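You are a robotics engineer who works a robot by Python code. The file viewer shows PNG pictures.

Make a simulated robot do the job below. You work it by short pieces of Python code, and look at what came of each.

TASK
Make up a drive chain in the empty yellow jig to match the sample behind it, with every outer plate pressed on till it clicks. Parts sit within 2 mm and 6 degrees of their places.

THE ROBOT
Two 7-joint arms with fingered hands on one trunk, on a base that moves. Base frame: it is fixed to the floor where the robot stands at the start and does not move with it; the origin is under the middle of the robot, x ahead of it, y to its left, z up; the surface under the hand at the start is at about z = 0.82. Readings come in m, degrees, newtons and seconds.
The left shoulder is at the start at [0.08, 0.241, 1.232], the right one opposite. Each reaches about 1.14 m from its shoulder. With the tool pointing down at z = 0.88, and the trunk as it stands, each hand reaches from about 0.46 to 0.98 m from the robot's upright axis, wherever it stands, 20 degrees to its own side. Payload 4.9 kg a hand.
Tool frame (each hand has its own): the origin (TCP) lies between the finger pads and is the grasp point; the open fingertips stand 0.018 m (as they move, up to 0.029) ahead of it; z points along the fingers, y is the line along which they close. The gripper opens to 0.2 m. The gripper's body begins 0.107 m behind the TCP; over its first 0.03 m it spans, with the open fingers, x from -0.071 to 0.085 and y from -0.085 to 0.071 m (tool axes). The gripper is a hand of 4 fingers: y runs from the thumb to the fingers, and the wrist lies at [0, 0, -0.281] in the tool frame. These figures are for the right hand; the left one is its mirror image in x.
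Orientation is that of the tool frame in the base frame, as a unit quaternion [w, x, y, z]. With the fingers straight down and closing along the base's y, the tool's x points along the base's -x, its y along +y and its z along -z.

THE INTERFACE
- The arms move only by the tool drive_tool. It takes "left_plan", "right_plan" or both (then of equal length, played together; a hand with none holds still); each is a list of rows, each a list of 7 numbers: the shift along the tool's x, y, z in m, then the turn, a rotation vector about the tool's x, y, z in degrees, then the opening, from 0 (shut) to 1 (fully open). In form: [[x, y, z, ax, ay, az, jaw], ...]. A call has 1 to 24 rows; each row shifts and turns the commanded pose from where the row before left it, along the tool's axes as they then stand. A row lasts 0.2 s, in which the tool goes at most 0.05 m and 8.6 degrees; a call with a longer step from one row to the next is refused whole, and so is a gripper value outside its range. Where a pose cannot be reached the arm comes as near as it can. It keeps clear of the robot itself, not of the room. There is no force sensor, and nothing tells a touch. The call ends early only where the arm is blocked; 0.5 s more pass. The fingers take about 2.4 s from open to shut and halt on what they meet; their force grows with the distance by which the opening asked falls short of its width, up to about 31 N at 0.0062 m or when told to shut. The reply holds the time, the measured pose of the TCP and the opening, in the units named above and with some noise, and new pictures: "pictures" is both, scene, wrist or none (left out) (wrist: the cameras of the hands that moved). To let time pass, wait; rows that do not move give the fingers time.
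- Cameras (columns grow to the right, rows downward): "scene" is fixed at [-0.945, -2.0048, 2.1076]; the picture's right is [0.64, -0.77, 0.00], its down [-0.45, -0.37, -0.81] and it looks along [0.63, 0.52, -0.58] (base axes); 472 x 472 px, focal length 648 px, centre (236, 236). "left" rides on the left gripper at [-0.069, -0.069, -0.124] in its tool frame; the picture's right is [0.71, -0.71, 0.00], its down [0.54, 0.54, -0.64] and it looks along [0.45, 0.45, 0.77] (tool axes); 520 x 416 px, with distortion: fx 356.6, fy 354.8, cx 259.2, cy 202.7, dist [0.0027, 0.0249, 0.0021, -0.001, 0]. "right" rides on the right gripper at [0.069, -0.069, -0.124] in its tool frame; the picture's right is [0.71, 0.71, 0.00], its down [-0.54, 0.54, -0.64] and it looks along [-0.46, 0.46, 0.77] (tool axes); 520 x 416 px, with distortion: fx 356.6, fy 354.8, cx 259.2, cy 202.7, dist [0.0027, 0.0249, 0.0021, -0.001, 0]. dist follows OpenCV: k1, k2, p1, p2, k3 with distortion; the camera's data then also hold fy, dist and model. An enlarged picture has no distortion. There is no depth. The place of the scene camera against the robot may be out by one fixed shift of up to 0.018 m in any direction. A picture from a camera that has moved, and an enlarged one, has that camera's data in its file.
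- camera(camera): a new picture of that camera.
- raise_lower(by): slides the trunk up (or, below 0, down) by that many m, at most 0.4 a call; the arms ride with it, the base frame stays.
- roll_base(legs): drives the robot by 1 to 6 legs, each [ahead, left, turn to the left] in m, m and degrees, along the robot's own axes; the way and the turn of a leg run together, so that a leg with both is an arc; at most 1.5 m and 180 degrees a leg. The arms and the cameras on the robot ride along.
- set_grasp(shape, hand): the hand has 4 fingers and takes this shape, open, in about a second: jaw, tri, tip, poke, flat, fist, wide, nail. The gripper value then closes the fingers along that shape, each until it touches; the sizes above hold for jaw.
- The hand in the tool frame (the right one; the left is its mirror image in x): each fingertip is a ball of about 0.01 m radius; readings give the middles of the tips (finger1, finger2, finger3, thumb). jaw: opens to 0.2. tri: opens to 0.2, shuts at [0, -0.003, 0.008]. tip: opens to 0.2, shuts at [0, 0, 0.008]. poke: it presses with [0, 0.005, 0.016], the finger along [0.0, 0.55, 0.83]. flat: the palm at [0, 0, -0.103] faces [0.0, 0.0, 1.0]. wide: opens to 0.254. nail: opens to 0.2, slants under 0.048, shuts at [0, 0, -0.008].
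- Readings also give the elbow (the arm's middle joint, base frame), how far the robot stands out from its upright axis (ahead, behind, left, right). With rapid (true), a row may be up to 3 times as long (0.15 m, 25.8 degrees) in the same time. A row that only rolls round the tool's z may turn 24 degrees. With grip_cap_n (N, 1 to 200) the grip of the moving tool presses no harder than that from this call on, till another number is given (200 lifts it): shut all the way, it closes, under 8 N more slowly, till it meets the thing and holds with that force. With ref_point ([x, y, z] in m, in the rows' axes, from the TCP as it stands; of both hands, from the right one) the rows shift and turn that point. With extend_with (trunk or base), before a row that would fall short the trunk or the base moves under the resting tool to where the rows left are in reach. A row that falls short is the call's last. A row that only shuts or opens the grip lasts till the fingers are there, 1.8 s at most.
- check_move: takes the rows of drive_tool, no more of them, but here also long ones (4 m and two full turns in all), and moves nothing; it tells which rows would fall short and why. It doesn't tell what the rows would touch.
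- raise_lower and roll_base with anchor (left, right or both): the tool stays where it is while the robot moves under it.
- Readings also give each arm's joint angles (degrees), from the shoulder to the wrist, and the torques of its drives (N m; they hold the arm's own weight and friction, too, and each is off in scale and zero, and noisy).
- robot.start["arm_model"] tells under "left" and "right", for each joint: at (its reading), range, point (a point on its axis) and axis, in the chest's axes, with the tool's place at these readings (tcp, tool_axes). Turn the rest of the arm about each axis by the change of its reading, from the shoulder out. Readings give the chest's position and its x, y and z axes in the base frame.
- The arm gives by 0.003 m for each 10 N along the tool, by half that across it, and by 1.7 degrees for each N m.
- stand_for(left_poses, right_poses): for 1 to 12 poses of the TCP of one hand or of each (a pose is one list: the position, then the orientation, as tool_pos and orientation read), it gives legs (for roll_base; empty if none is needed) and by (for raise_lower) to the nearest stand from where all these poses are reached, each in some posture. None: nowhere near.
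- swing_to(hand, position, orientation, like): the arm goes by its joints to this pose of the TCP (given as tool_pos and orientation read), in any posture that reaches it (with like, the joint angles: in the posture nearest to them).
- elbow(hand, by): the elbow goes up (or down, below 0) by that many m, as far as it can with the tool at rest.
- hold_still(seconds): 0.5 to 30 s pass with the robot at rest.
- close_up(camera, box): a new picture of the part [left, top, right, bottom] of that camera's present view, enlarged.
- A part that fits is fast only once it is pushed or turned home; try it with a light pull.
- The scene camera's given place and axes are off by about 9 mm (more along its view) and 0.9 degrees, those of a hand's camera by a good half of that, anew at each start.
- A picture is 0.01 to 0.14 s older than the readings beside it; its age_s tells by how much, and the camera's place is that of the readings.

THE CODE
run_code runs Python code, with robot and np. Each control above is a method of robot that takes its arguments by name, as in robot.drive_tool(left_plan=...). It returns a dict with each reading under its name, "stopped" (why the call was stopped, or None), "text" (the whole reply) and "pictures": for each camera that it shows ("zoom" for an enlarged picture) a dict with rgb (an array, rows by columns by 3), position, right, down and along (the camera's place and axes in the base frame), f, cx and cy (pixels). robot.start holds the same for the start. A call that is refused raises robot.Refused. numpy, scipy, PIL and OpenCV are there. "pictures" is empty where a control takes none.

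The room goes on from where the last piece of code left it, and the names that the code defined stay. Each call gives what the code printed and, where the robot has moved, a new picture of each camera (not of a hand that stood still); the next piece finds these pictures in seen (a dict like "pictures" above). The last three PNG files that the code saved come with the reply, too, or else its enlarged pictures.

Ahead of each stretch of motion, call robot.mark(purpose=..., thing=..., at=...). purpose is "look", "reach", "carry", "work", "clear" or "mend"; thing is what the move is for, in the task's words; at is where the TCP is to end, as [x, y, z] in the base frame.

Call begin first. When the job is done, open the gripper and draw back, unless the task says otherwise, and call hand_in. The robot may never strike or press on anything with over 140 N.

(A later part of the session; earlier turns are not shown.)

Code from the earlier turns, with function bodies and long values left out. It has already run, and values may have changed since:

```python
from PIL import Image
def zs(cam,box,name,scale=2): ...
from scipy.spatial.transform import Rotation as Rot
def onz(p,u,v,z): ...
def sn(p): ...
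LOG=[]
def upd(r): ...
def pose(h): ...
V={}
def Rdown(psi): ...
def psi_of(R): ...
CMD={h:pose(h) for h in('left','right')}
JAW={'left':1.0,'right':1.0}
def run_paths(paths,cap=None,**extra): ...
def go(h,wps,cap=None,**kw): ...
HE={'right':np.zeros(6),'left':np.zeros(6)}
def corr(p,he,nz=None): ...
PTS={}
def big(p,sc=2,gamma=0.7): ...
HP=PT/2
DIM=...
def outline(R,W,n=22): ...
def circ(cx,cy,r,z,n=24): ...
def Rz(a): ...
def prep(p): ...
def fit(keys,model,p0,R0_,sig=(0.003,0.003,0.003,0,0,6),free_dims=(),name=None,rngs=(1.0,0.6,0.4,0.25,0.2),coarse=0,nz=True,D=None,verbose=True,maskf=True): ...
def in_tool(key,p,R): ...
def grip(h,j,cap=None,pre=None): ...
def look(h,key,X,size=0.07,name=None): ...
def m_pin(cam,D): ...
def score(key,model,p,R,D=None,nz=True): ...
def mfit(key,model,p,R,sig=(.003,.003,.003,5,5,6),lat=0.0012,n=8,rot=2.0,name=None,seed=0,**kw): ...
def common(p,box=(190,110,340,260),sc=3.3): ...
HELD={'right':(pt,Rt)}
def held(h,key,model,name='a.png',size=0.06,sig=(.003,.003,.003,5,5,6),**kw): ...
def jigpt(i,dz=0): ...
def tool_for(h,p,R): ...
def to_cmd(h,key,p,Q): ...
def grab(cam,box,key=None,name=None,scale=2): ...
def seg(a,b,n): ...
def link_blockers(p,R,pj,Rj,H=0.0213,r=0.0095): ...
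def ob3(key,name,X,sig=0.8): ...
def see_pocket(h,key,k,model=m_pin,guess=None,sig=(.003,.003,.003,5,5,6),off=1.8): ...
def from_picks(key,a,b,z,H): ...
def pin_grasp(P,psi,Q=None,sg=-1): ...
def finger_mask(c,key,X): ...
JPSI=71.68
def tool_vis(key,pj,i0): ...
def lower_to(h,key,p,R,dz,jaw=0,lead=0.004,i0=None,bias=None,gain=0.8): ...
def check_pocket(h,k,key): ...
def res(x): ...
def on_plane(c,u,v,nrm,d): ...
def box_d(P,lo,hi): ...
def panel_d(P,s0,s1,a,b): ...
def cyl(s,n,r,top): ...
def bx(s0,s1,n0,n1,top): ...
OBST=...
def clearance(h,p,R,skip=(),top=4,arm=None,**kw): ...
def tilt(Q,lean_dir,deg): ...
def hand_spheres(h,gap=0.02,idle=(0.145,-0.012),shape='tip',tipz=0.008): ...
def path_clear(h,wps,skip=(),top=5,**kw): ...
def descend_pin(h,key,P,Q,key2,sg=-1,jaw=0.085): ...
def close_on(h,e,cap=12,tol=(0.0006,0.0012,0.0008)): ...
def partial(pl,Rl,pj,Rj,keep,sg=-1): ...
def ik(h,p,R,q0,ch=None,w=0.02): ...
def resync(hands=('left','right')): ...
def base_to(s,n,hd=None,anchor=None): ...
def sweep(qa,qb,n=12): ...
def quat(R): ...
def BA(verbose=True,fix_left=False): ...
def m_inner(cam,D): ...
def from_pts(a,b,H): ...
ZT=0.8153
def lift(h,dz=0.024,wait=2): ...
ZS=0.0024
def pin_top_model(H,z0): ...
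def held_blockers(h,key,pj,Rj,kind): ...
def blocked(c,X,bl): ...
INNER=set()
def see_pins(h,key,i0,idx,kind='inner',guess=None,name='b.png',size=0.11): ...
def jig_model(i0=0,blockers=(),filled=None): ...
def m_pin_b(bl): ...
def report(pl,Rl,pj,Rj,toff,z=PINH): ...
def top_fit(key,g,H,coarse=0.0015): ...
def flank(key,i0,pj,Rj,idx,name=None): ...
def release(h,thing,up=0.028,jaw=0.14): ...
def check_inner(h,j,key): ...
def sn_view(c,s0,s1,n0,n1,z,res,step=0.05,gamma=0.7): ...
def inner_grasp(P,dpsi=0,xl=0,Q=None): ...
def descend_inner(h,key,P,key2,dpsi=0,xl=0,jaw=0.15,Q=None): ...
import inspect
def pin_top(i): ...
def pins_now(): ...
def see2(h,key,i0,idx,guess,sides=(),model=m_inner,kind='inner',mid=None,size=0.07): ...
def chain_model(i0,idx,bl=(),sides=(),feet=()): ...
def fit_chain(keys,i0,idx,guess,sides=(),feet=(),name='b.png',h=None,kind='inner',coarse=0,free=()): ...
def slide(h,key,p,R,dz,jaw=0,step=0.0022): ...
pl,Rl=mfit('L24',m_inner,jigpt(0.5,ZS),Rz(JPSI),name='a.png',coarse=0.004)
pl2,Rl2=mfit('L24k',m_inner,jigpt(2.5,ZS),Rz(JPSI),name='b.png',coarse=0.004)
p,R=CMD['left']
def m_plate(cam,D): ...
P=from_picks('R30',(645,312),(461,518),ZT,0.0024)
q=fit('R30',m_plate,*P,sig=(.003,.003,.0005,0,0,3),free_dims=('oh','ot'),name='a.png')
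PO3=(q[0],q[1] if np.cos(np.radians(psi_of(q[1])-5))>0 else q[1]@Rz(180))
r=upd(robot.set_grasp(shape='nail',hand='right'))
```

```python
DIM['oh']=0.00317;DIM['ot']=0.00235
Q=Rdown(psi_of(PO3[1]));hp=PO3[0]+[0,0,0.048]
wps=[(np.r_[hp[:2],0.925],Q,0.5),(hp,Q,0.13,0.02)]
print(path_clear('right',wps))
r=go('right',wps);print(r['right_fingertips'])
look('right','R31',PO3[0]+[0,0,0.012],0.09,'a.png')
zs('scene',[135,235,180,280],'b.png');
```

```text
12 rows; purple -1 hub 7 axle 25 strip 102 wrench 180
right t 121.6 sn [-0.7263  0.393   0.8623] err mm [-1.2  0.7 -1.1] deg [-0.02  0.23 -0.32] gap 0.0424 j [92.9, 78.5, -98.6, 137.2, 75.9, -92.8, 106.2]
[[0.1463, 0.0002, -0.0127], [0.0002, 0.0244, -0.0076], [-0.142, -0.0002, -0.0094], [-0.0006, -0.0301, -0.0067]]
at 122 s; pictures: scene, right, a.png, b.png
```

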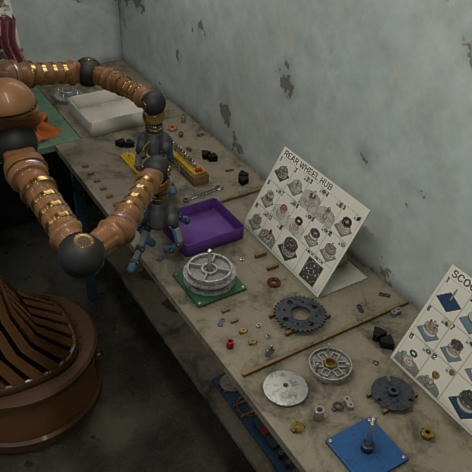

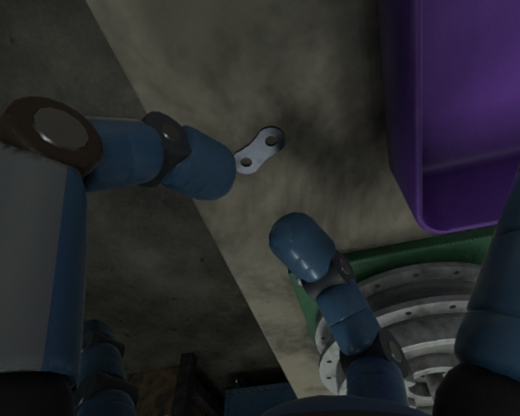

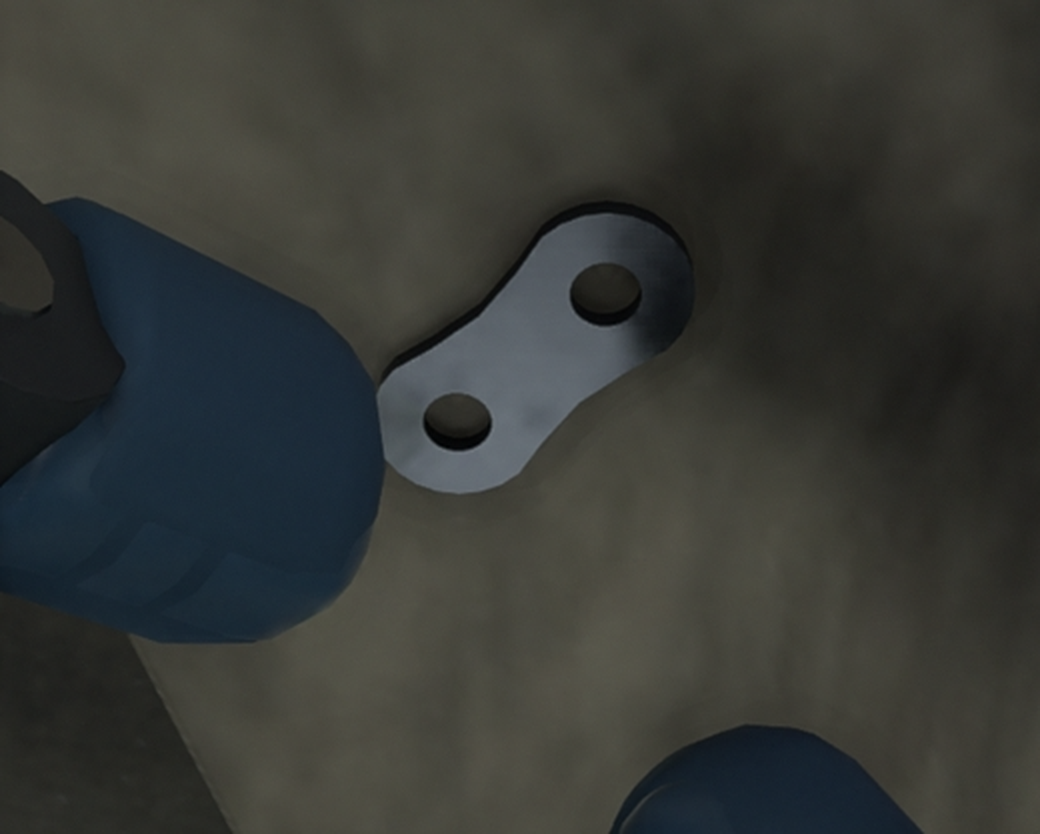

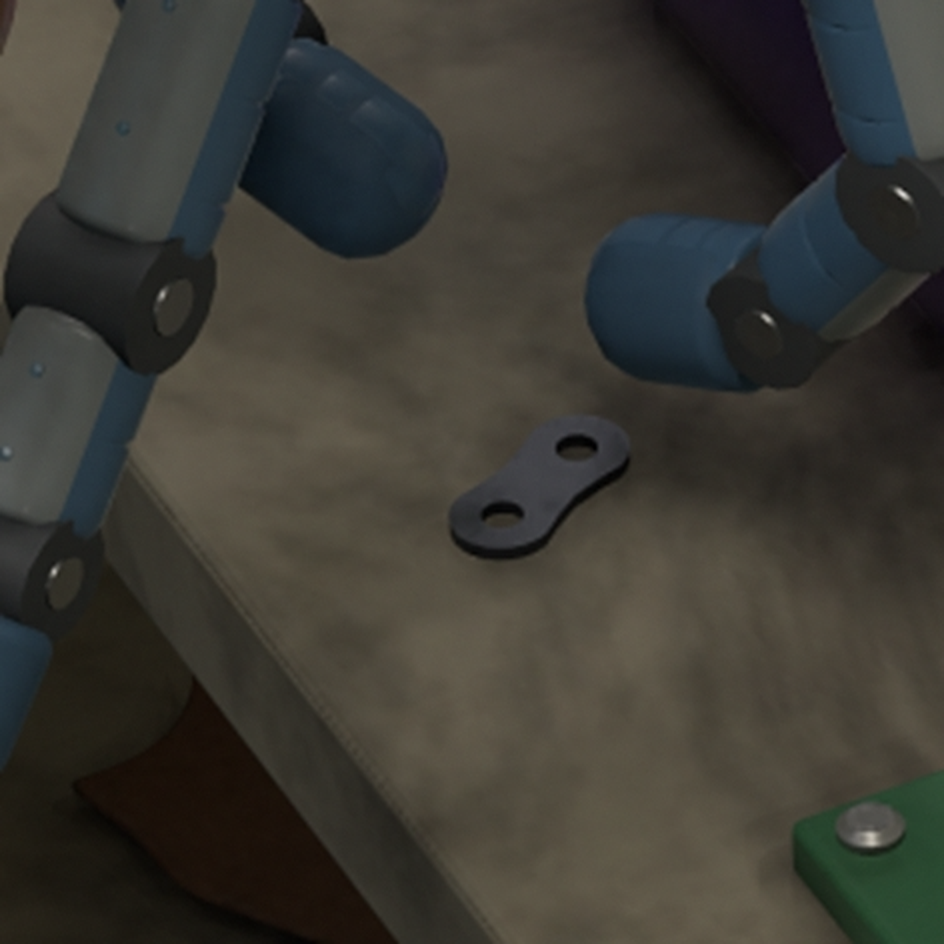

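```python
r=robot.camera(camera='right');print(list(r.keys()));print(r['text'][:600])
c=corr(r['pictures']['right'],HE['right'])
Image.fromarray(sn_view(c,0.865,-0.85,-0.55,0.33,0.65,0.0004) if False else big(c)).save('c.png')
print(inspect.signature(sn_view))
for uv in [(426,231),(380,5),(515,217)]:
    print(uv,sn(onz(c,*uv,0.865)))
for X in [(-0.656,0.522,0.83),(-0.656,0.522,0.86),(-0.70,0.46,0.87)]:
    print(X,OBST['purple'](np.array([X])))
PO3=mfit('R31',m_plate,*PO3,sig=(.003,.003,.002,0,0,3),name='a.png')
print(in_tool('R31',*PO3)[0])
```

```text
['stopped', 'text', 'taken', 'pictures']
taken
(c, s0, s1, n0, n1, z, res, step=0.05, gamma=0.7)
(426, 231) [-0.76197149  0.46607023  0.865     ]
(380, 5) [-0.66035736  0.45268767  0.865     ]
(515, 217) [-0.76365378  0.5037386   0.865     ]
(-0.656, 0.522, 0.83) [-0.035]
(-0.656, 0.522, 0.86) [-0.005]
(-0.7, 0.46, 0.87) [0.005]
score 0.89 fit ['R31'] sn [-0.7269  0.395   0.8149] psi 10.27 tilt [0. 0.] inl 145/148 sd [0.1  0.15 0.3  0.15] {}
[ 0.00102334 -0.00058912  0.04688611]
at 122 s; pictures: c.png, a.png
```

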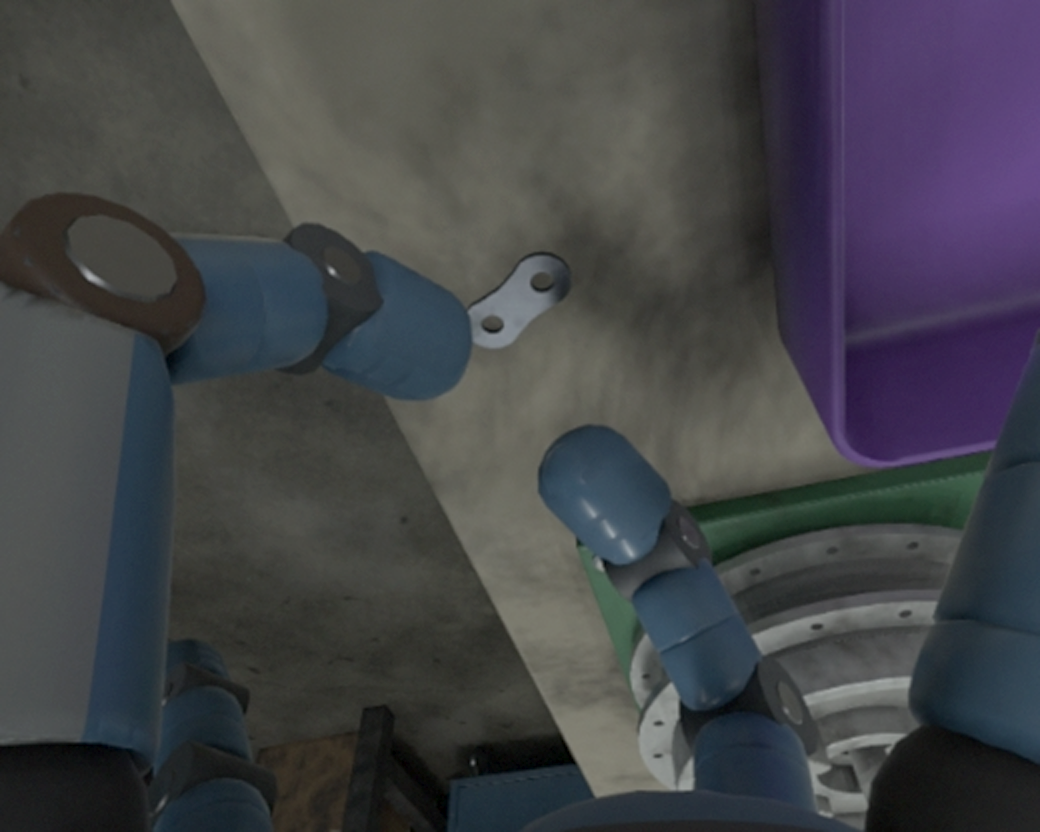

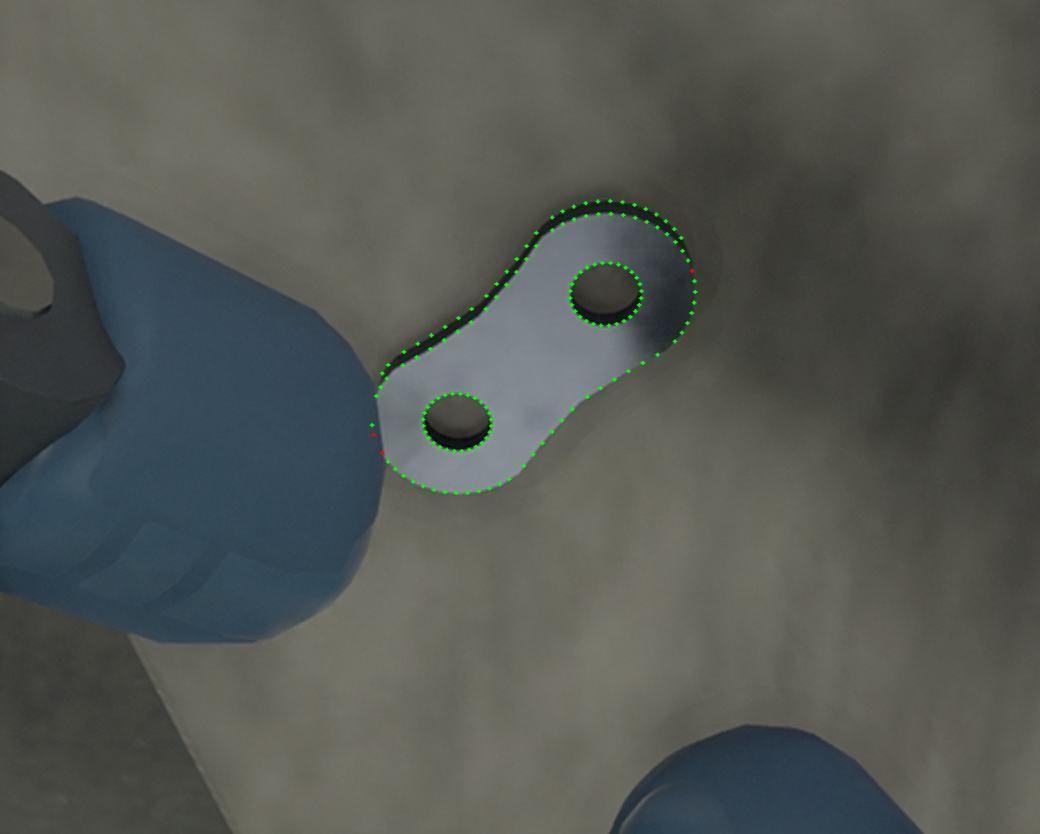

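```python
def plate_grasp(P,ty=0,dz=0.0085,at=(0,0),dpsi=0,Q=None):
    """ty>0 lifts the +x idle finger"""
    Q=Rdown(psi_of(P[1])+dpsi)@Rot.from_euler('y',ty,degrees=True).as_matrix() if Q is None else Q
    return P[0]-Q@[at[0],at[1],dz],Q
gp,gQ=plate_grasp(PO3,ty=2,dz=0.0135)
print('+x idle height',(gp+gQ@[0.145,0,-0.012])[2],(gp+gQ@[-0.145,0,-0.012])[2])
tp,tQ=to_cmd('right','R31',gp,gQ)
r=go('right',[(tp+[0,0,0.012],tQ,0.13,0.009),(tp,tQ,0.13,0.006)]);print(r['right_fingertips'])
look('right','R32',PO3[0]+[0,0,0.005],0.07,'c.png')
P=mfit('R32',m_plate,*PO3,sig=(.003,.003,.002,0,0,3),name='a.png')
print(in_tool('R32',*P)[0])
V['S_a']=zs('scene',[145,245,175,275],'b.png');
```

```text
+x idle height 0.8454315433348114 0.8353106892910861
right t 123.7 sn [-0.7239  0.3923  0.8296] err mm [-1.4  2.4 -0.4] deg [-0.03  0.08 -0.28] gap 0.0249 j [95.2, 75.7, -103.0, 137.1, 69.9, -90.0, 104.7]
[[0.1463, 0.0002, -0.0127], [0.0, 0.0218, -0.0076], [-0.1458, 0.0001, -0.0128], [0.0004, -0.0234, -0.008]]
score 0.90 fit ['R32'] sn [-0.7264  0.3957  0.8161] psi 10.26 tilt [0. 0.] inl 138/138 sd [0.07 0.11 0.18 0.13] {}
[0.00104007 0.00112485 0.01369415]
at 124 s; pictures: scene, right, c.png, a.png, b.png
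```

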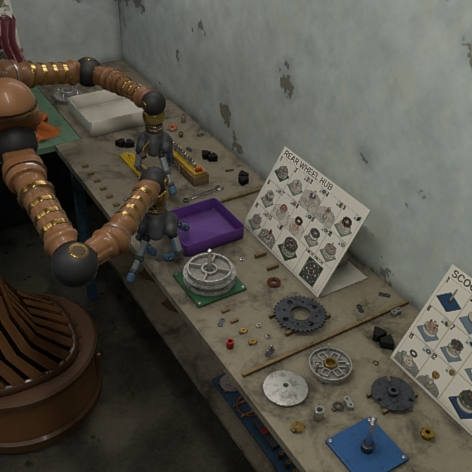

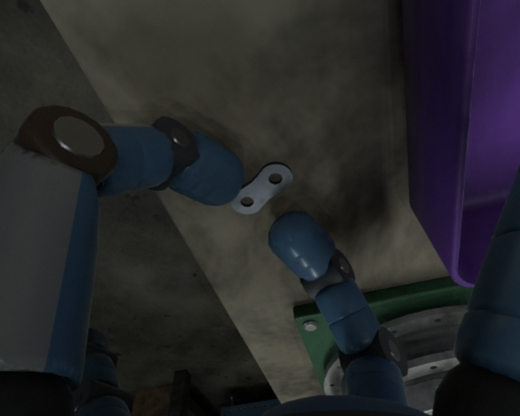

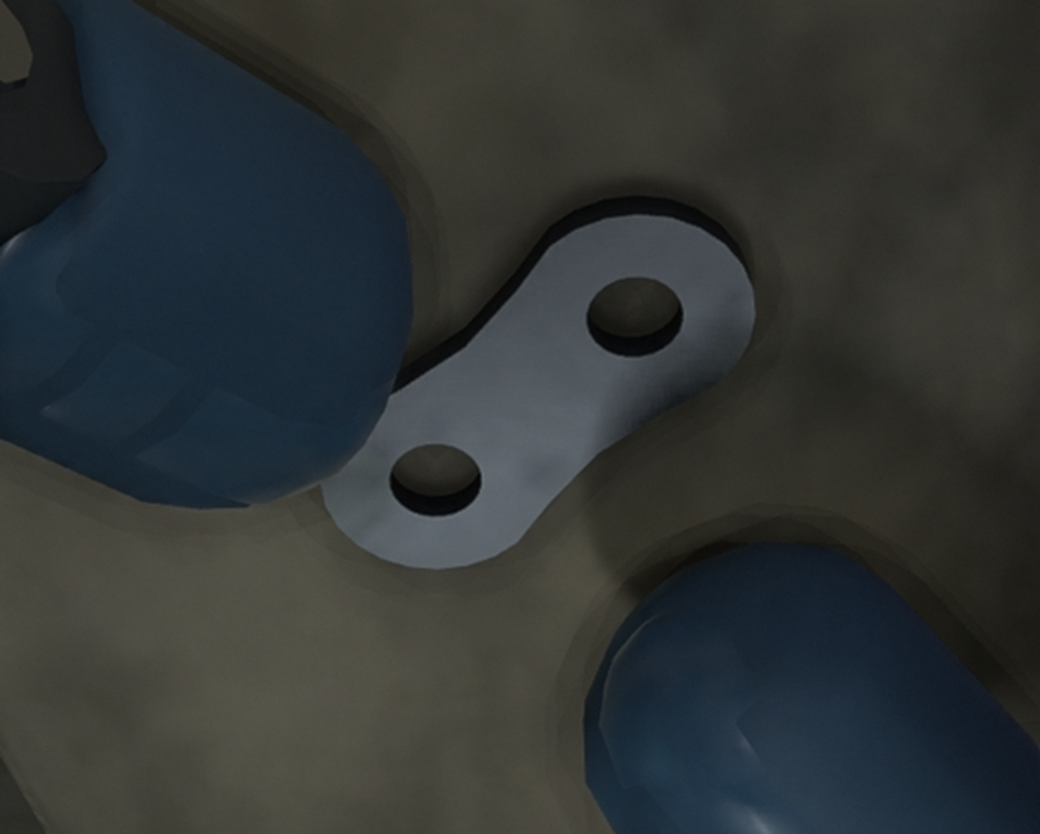

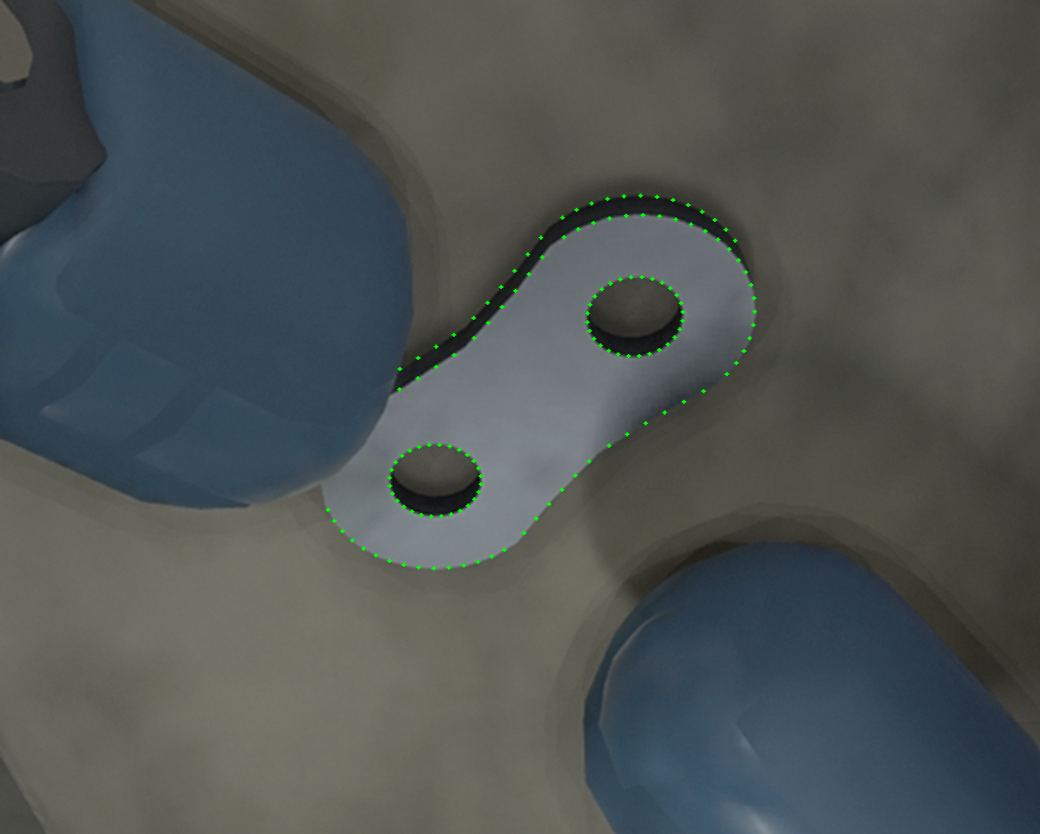

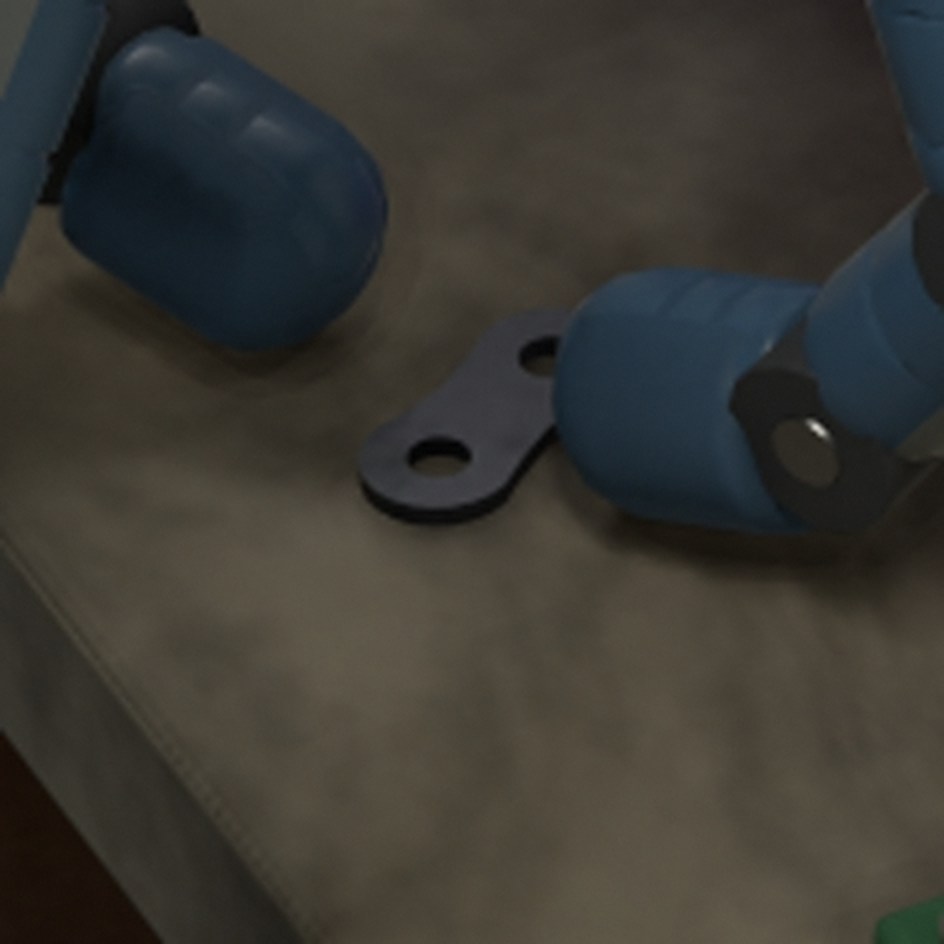

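```python
gp,gQ=plate_grasp(P,ty=2,dz=0.0068,at=(-0.0005,0))
tp,tQ=to_cmd('right','R32',gp,gQ);z0=CMD['right'][0][2]
r=run_paths({'right':[(np.r_[tp[:2],z0+(tp[2]-z0)*k],tQ,0.13) for k in(0.3,0.6,0.85,1)]});print(r['right_fingertips'],r['right_joint torques'])
look('right','R33',PO3[0]+[0,0,0.005],0.07,'c.png')
P=mfit('R33',m_plate,*P,sig=(.003,.003,.002,0,0,3),name='a.png')
print(in_tool('R33',*P)[0])
```

```text
right t 124.7 sn [-0.7244  0.3949  0.8224] err mm [-1.1  1.9 -0.8] deg [ 0.08 -0.03 -0.22] gap 0.0249 j [95.3, 75.1, -103.6, 136.3, 69.4, -89.4, 103.9]
[[0.1463, 0.0002, -0.0127], [0.0, 0.0218, -0.0076], [-0.1458, 0.0001, -0.0128], [0.0004, -0.0234, -0.008]] [-0.87, 25.92, 11.39, 8.51, 0.26, 0.12, -0.13]
score 0.93 fit ['R33'] sn [-0.7263  0.3967  0.8165] psi 10.34 tilt [0. 0.] inl 141/142 sd [0.07 0.11 0.17 0.12] {}
[-0.0007989   0.00025395  0.00654742]
at 125 s; pictures: scene, right, c.png, a.png
```

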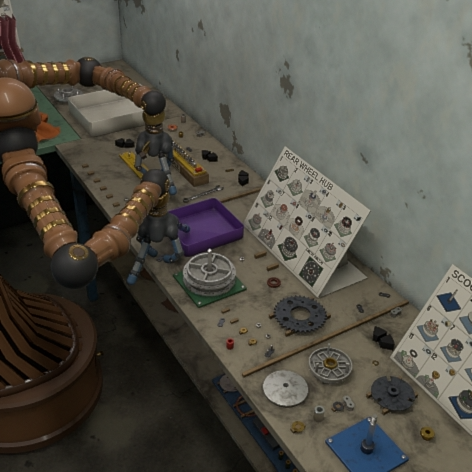

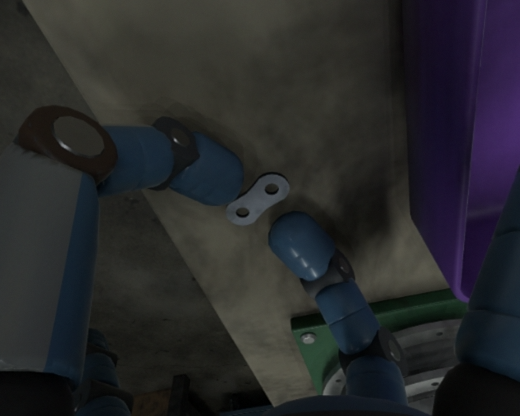

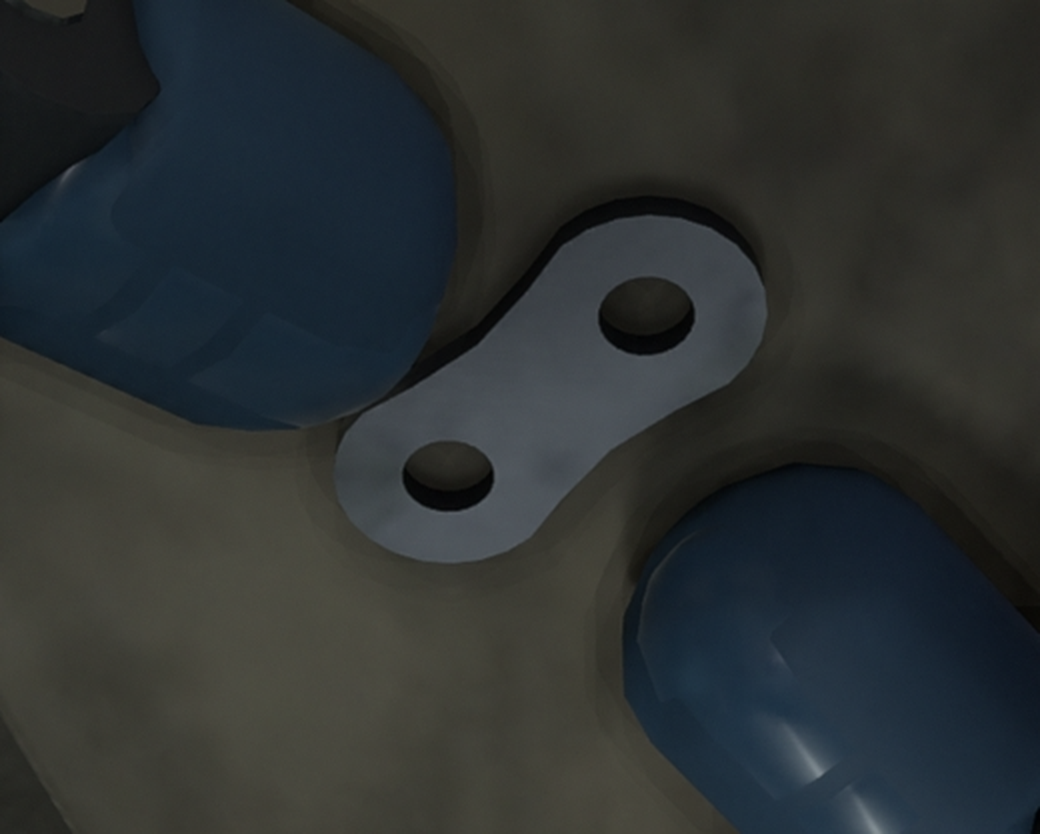

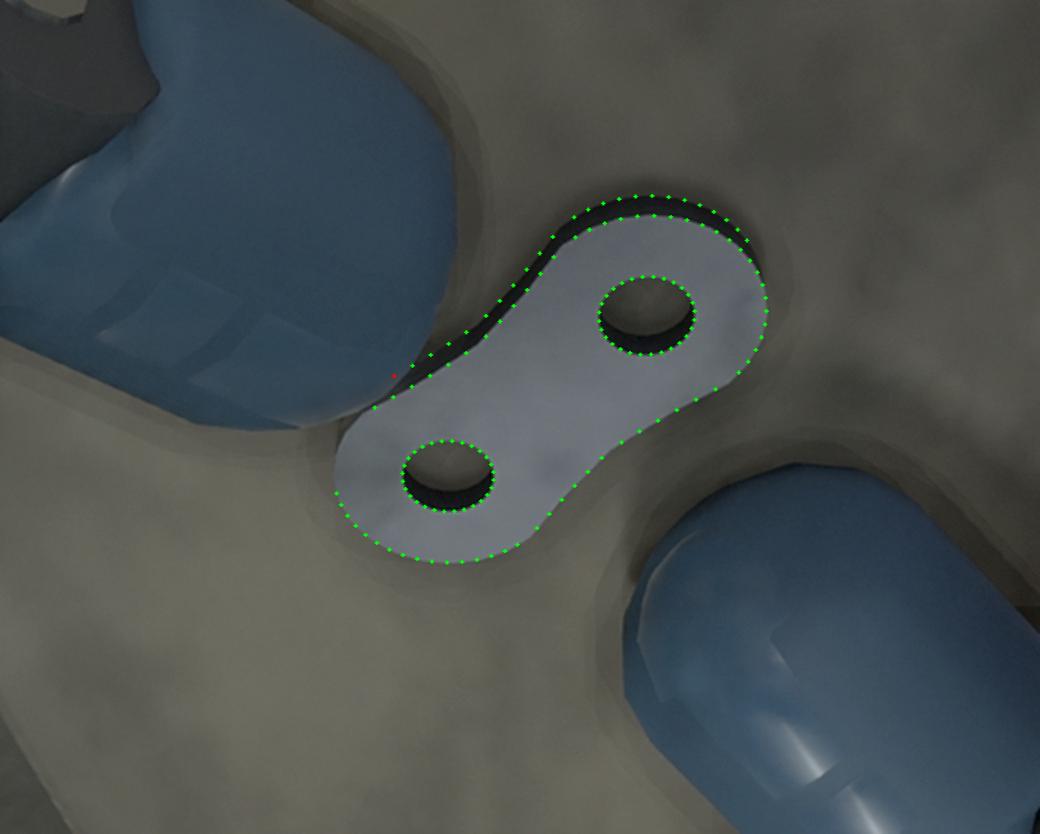

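```python
p,R=CMD['right']
r=run_paths({'right':[(p-[0,0,z],R,0.13) for z in(0.0018,0.0035)]});print(r['right_fingertips'],r['right_joint torques'])
look('right','R34',PO3[0]+[0,0,0.005],0.07,'c.png')
P=mfit('R34',m_plate,*P,sig=(.003,.003,.002,0,0,3),name='a.png')
print(in_tool('R34',*P)[0])
V['S_b']=zs('scene',[145,245,175,275],'b.png');
```

```text
right t 125.4 sn [-0.7247  0.3953  0.8205] err mm [-0.8  1.5  0.8] deg [ 0.08 -0.03 -0.22] gap 0.0257 j [95.3, 75.0, -103.8, 136.2, 69.2, -89.3, 103.8]
[[0.1463, 0.0002, -0.0127], [0.0, 0.0218, -0.0076], [-0.1458, 0.0001, -0.0128], [0.0006, -0.0221, -0.0085]] [0.8, 23.89, 9.12, 7.6, 0.16, 0.04, 0.01]
score 0.93 fit ['R34'] sn [-0.7274  0.3957  0.8154] psi 10.38 tilt [0. 0.] inl 134/134 sd [0.07 0.12 0.19 0.13] {}
[-0.00056132 -0.00040632  0.0051006 ]
at 125 s; pictures: scene, c.png, a.png, b.png
```

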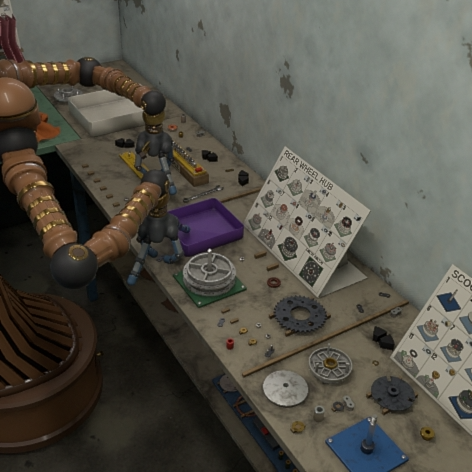

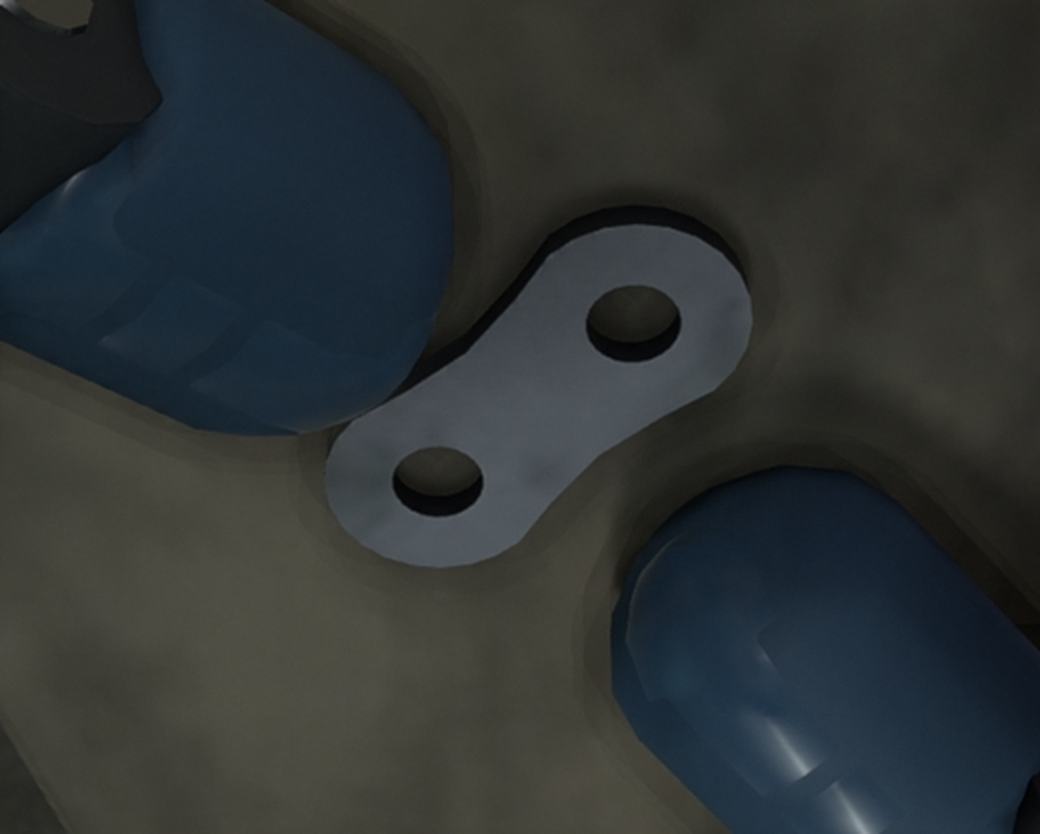

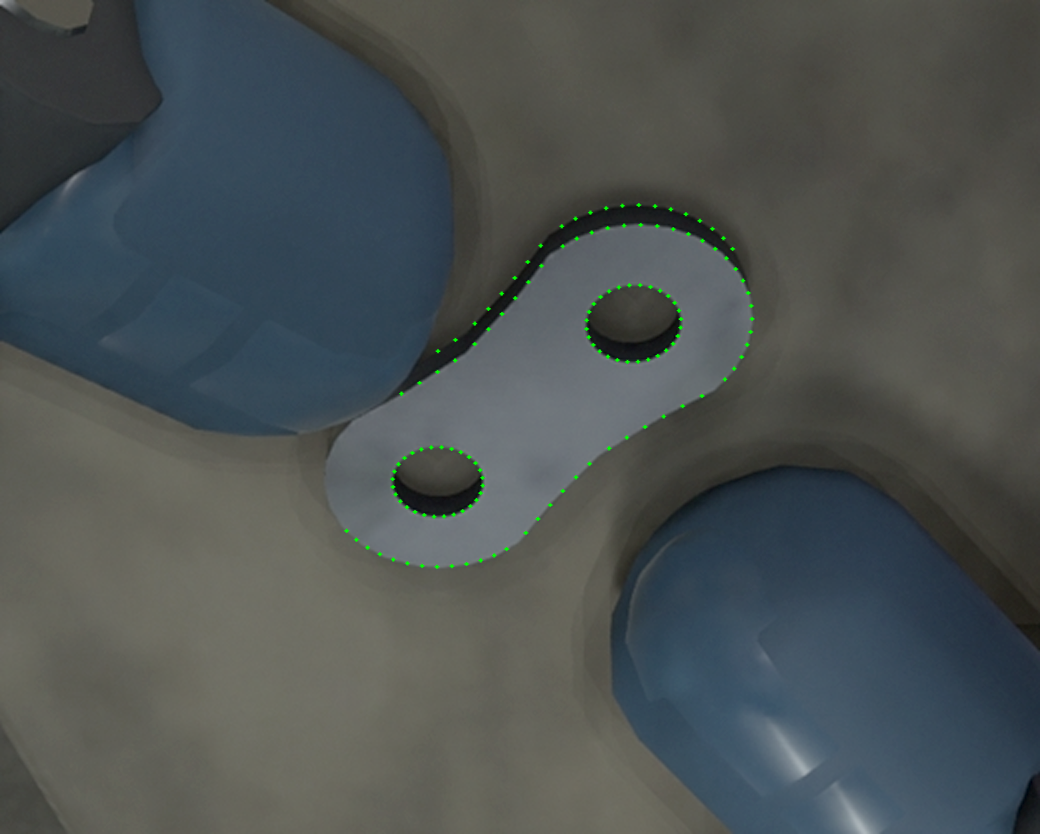

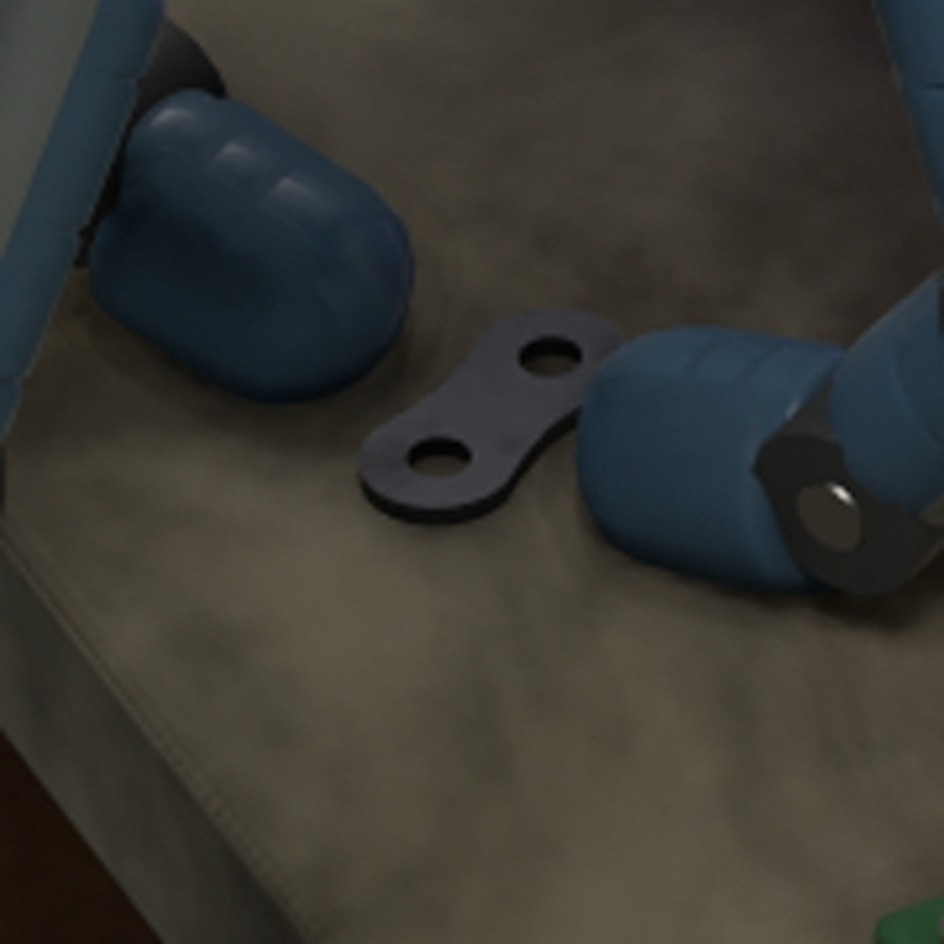

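```python
HELD['right']=in_tool('R34',*P)
p,R=CMD['right']
robot.mark(purpose='carry',thing='outer plate',at=list(jigpt(1.5,0.03)))
r=run_paths({'right':[(p,R,0)]+[(p+[0,0,0.008*k],R,0) for k in(1,2,3)]},cap=5);print(r['right_fingertips'],r['right_joint torques'])
t,Q=pose('right');look('right','R35',t+Q@[0,0,0.002],0.07,'c.png')
V['S_b']=zs('scene',[145,240,175,270],'b.png');
```

```text
right t 126.7 sn [-0.7257  0.3947  0.8413] err mm [-1.7  0.7 -2.4] deg [ 0.08 -0.03 -0.33] gap 0.0 j [95.0, 76.7, -101.2, 137.2, 72.1, -90.1, 104.6]
[[0.1463, 0.0002, -0.0127], [0.0003, 0.0091, -0.0071], [-0.1458, 0.0001, -0.0128], [-0.0003, -0.0078, -0.0067]] [-1.61, 25.35, 11.2, 6.62, 0.18, 0.01, -0.1]
at 127 s; pictures: scene, right, c.png, b.png
```

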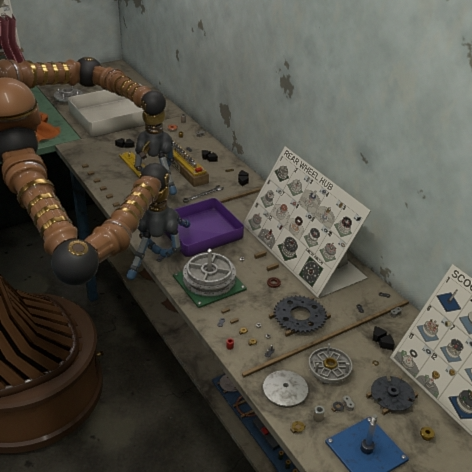

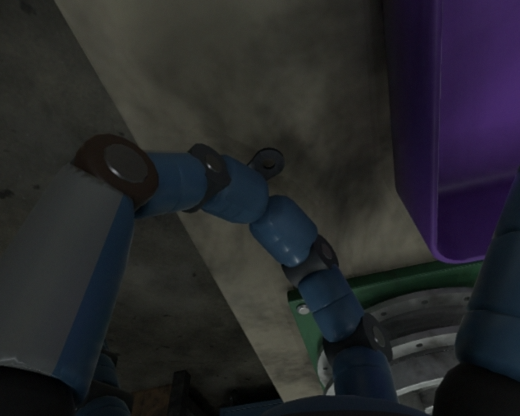

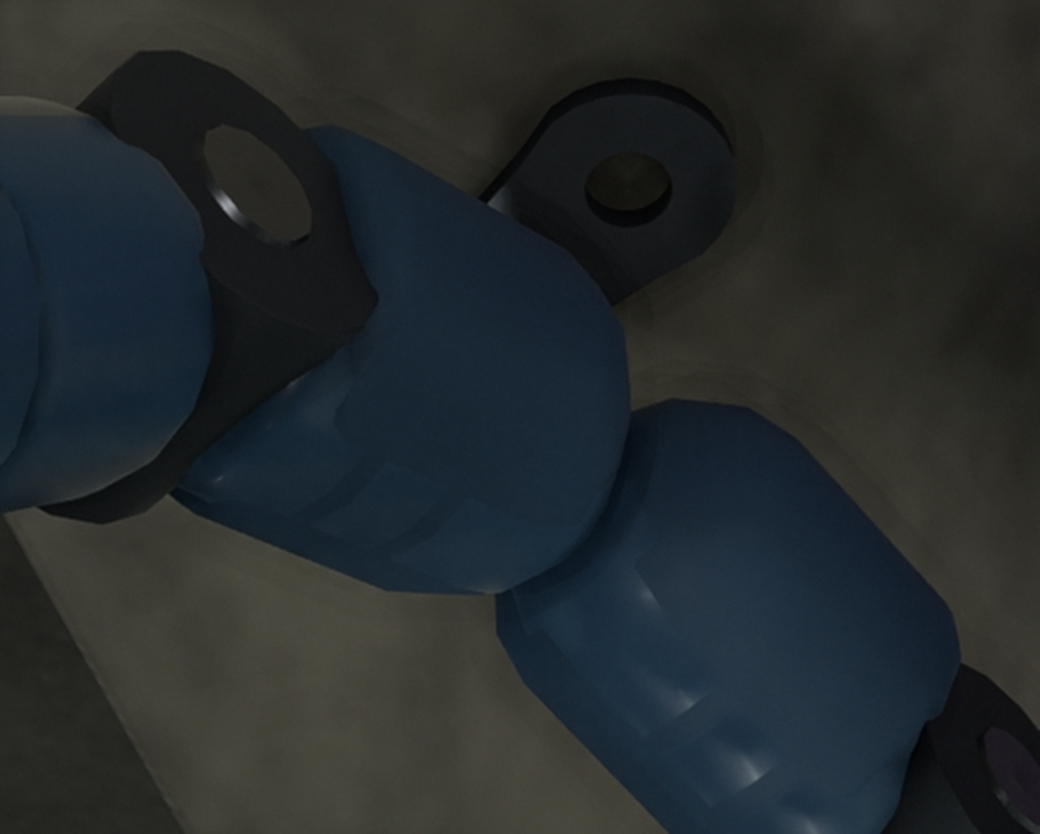

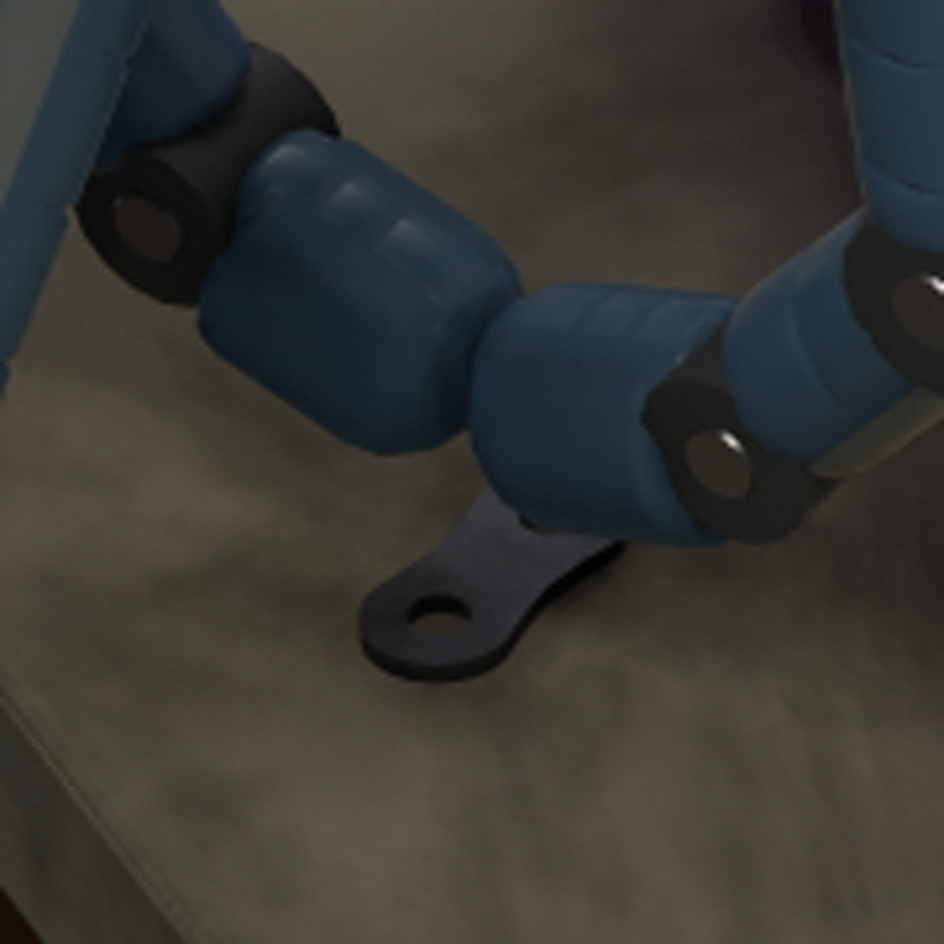

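```python
print(LOG[-1]['text'][:400])
robot.mark(purpose='mend',thing='outer plate that the nails missed',at=list(p))
pc=p+[0,0,0.0008]
r=run_paths({'right':[(CMD['right'][0],R,0.13)]+[(pc+[0,0,z],R,0.13) for z in(0.018,0.012,0.007,0.003,0.001,0)]});print(r['right_fingertips'],r['right_joint torques'])
look('right','R36',PO3[0]+[0,0,0.005],0.07,'c.png')
P=mfit('R36',m_plate,*P,sig=(.003,.003,.002,0,0,3),name='a.png')
print(in_tool('R36',*P)[0])
```

```text
time: 126.7
left_tool_pos: [0.4184, -0.5067, 0.885]
left_orientation: [-0.017, 0.814, 0.58, 0.03]
left_finger_gap: 0.028
left_shape: tip
left_fingertips: [[-0.1459, -0.0004, -0.0132], [0.0013, 0.0233, 0.0083], [0.1443, 0.0005, -0.0115], [-0.0005, -0.0242, 0.0079]]
left_joint angles: [19.5, 77.5, -87.9, 105.6, 77.5, -99.0, 84.6]
left_joint torques: [-0.8, 27.89, 16.71, 3.88, 0.11, -0.01, -0.1]
left
right t 129.1 sn [-0.7241  0.3955  0.8209] err mm [-0.4  2.   0.4] deg [ 0.08 -0.03 -0.33] gap 0.0269 j [95.2, 75.2, -103.9, 136.2, 69.3, -89.1, 103.9]
[[0.1463, 0.0002, -0.0127], [0.0004, 0.0224, -0.0082], [-0.1458, 0.0001, -0.0128], [-0.0003, -0.0241, -0.0073]] [-0.44, 25.12, 10.85, 7.17, -0.03, -0.06, -0.1]
score 0.93 fit ['R36'] sn [-0.7247  0.3961  0.8162] psi 10.34 tilt [0. 0.] inl 146/147 sd [0.07 0.1  0.16 0.12] {}
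[-0.00089592 -0.00016612  0.00517126]
at 129 s; pictures: scene, right, c.png, a.png
```

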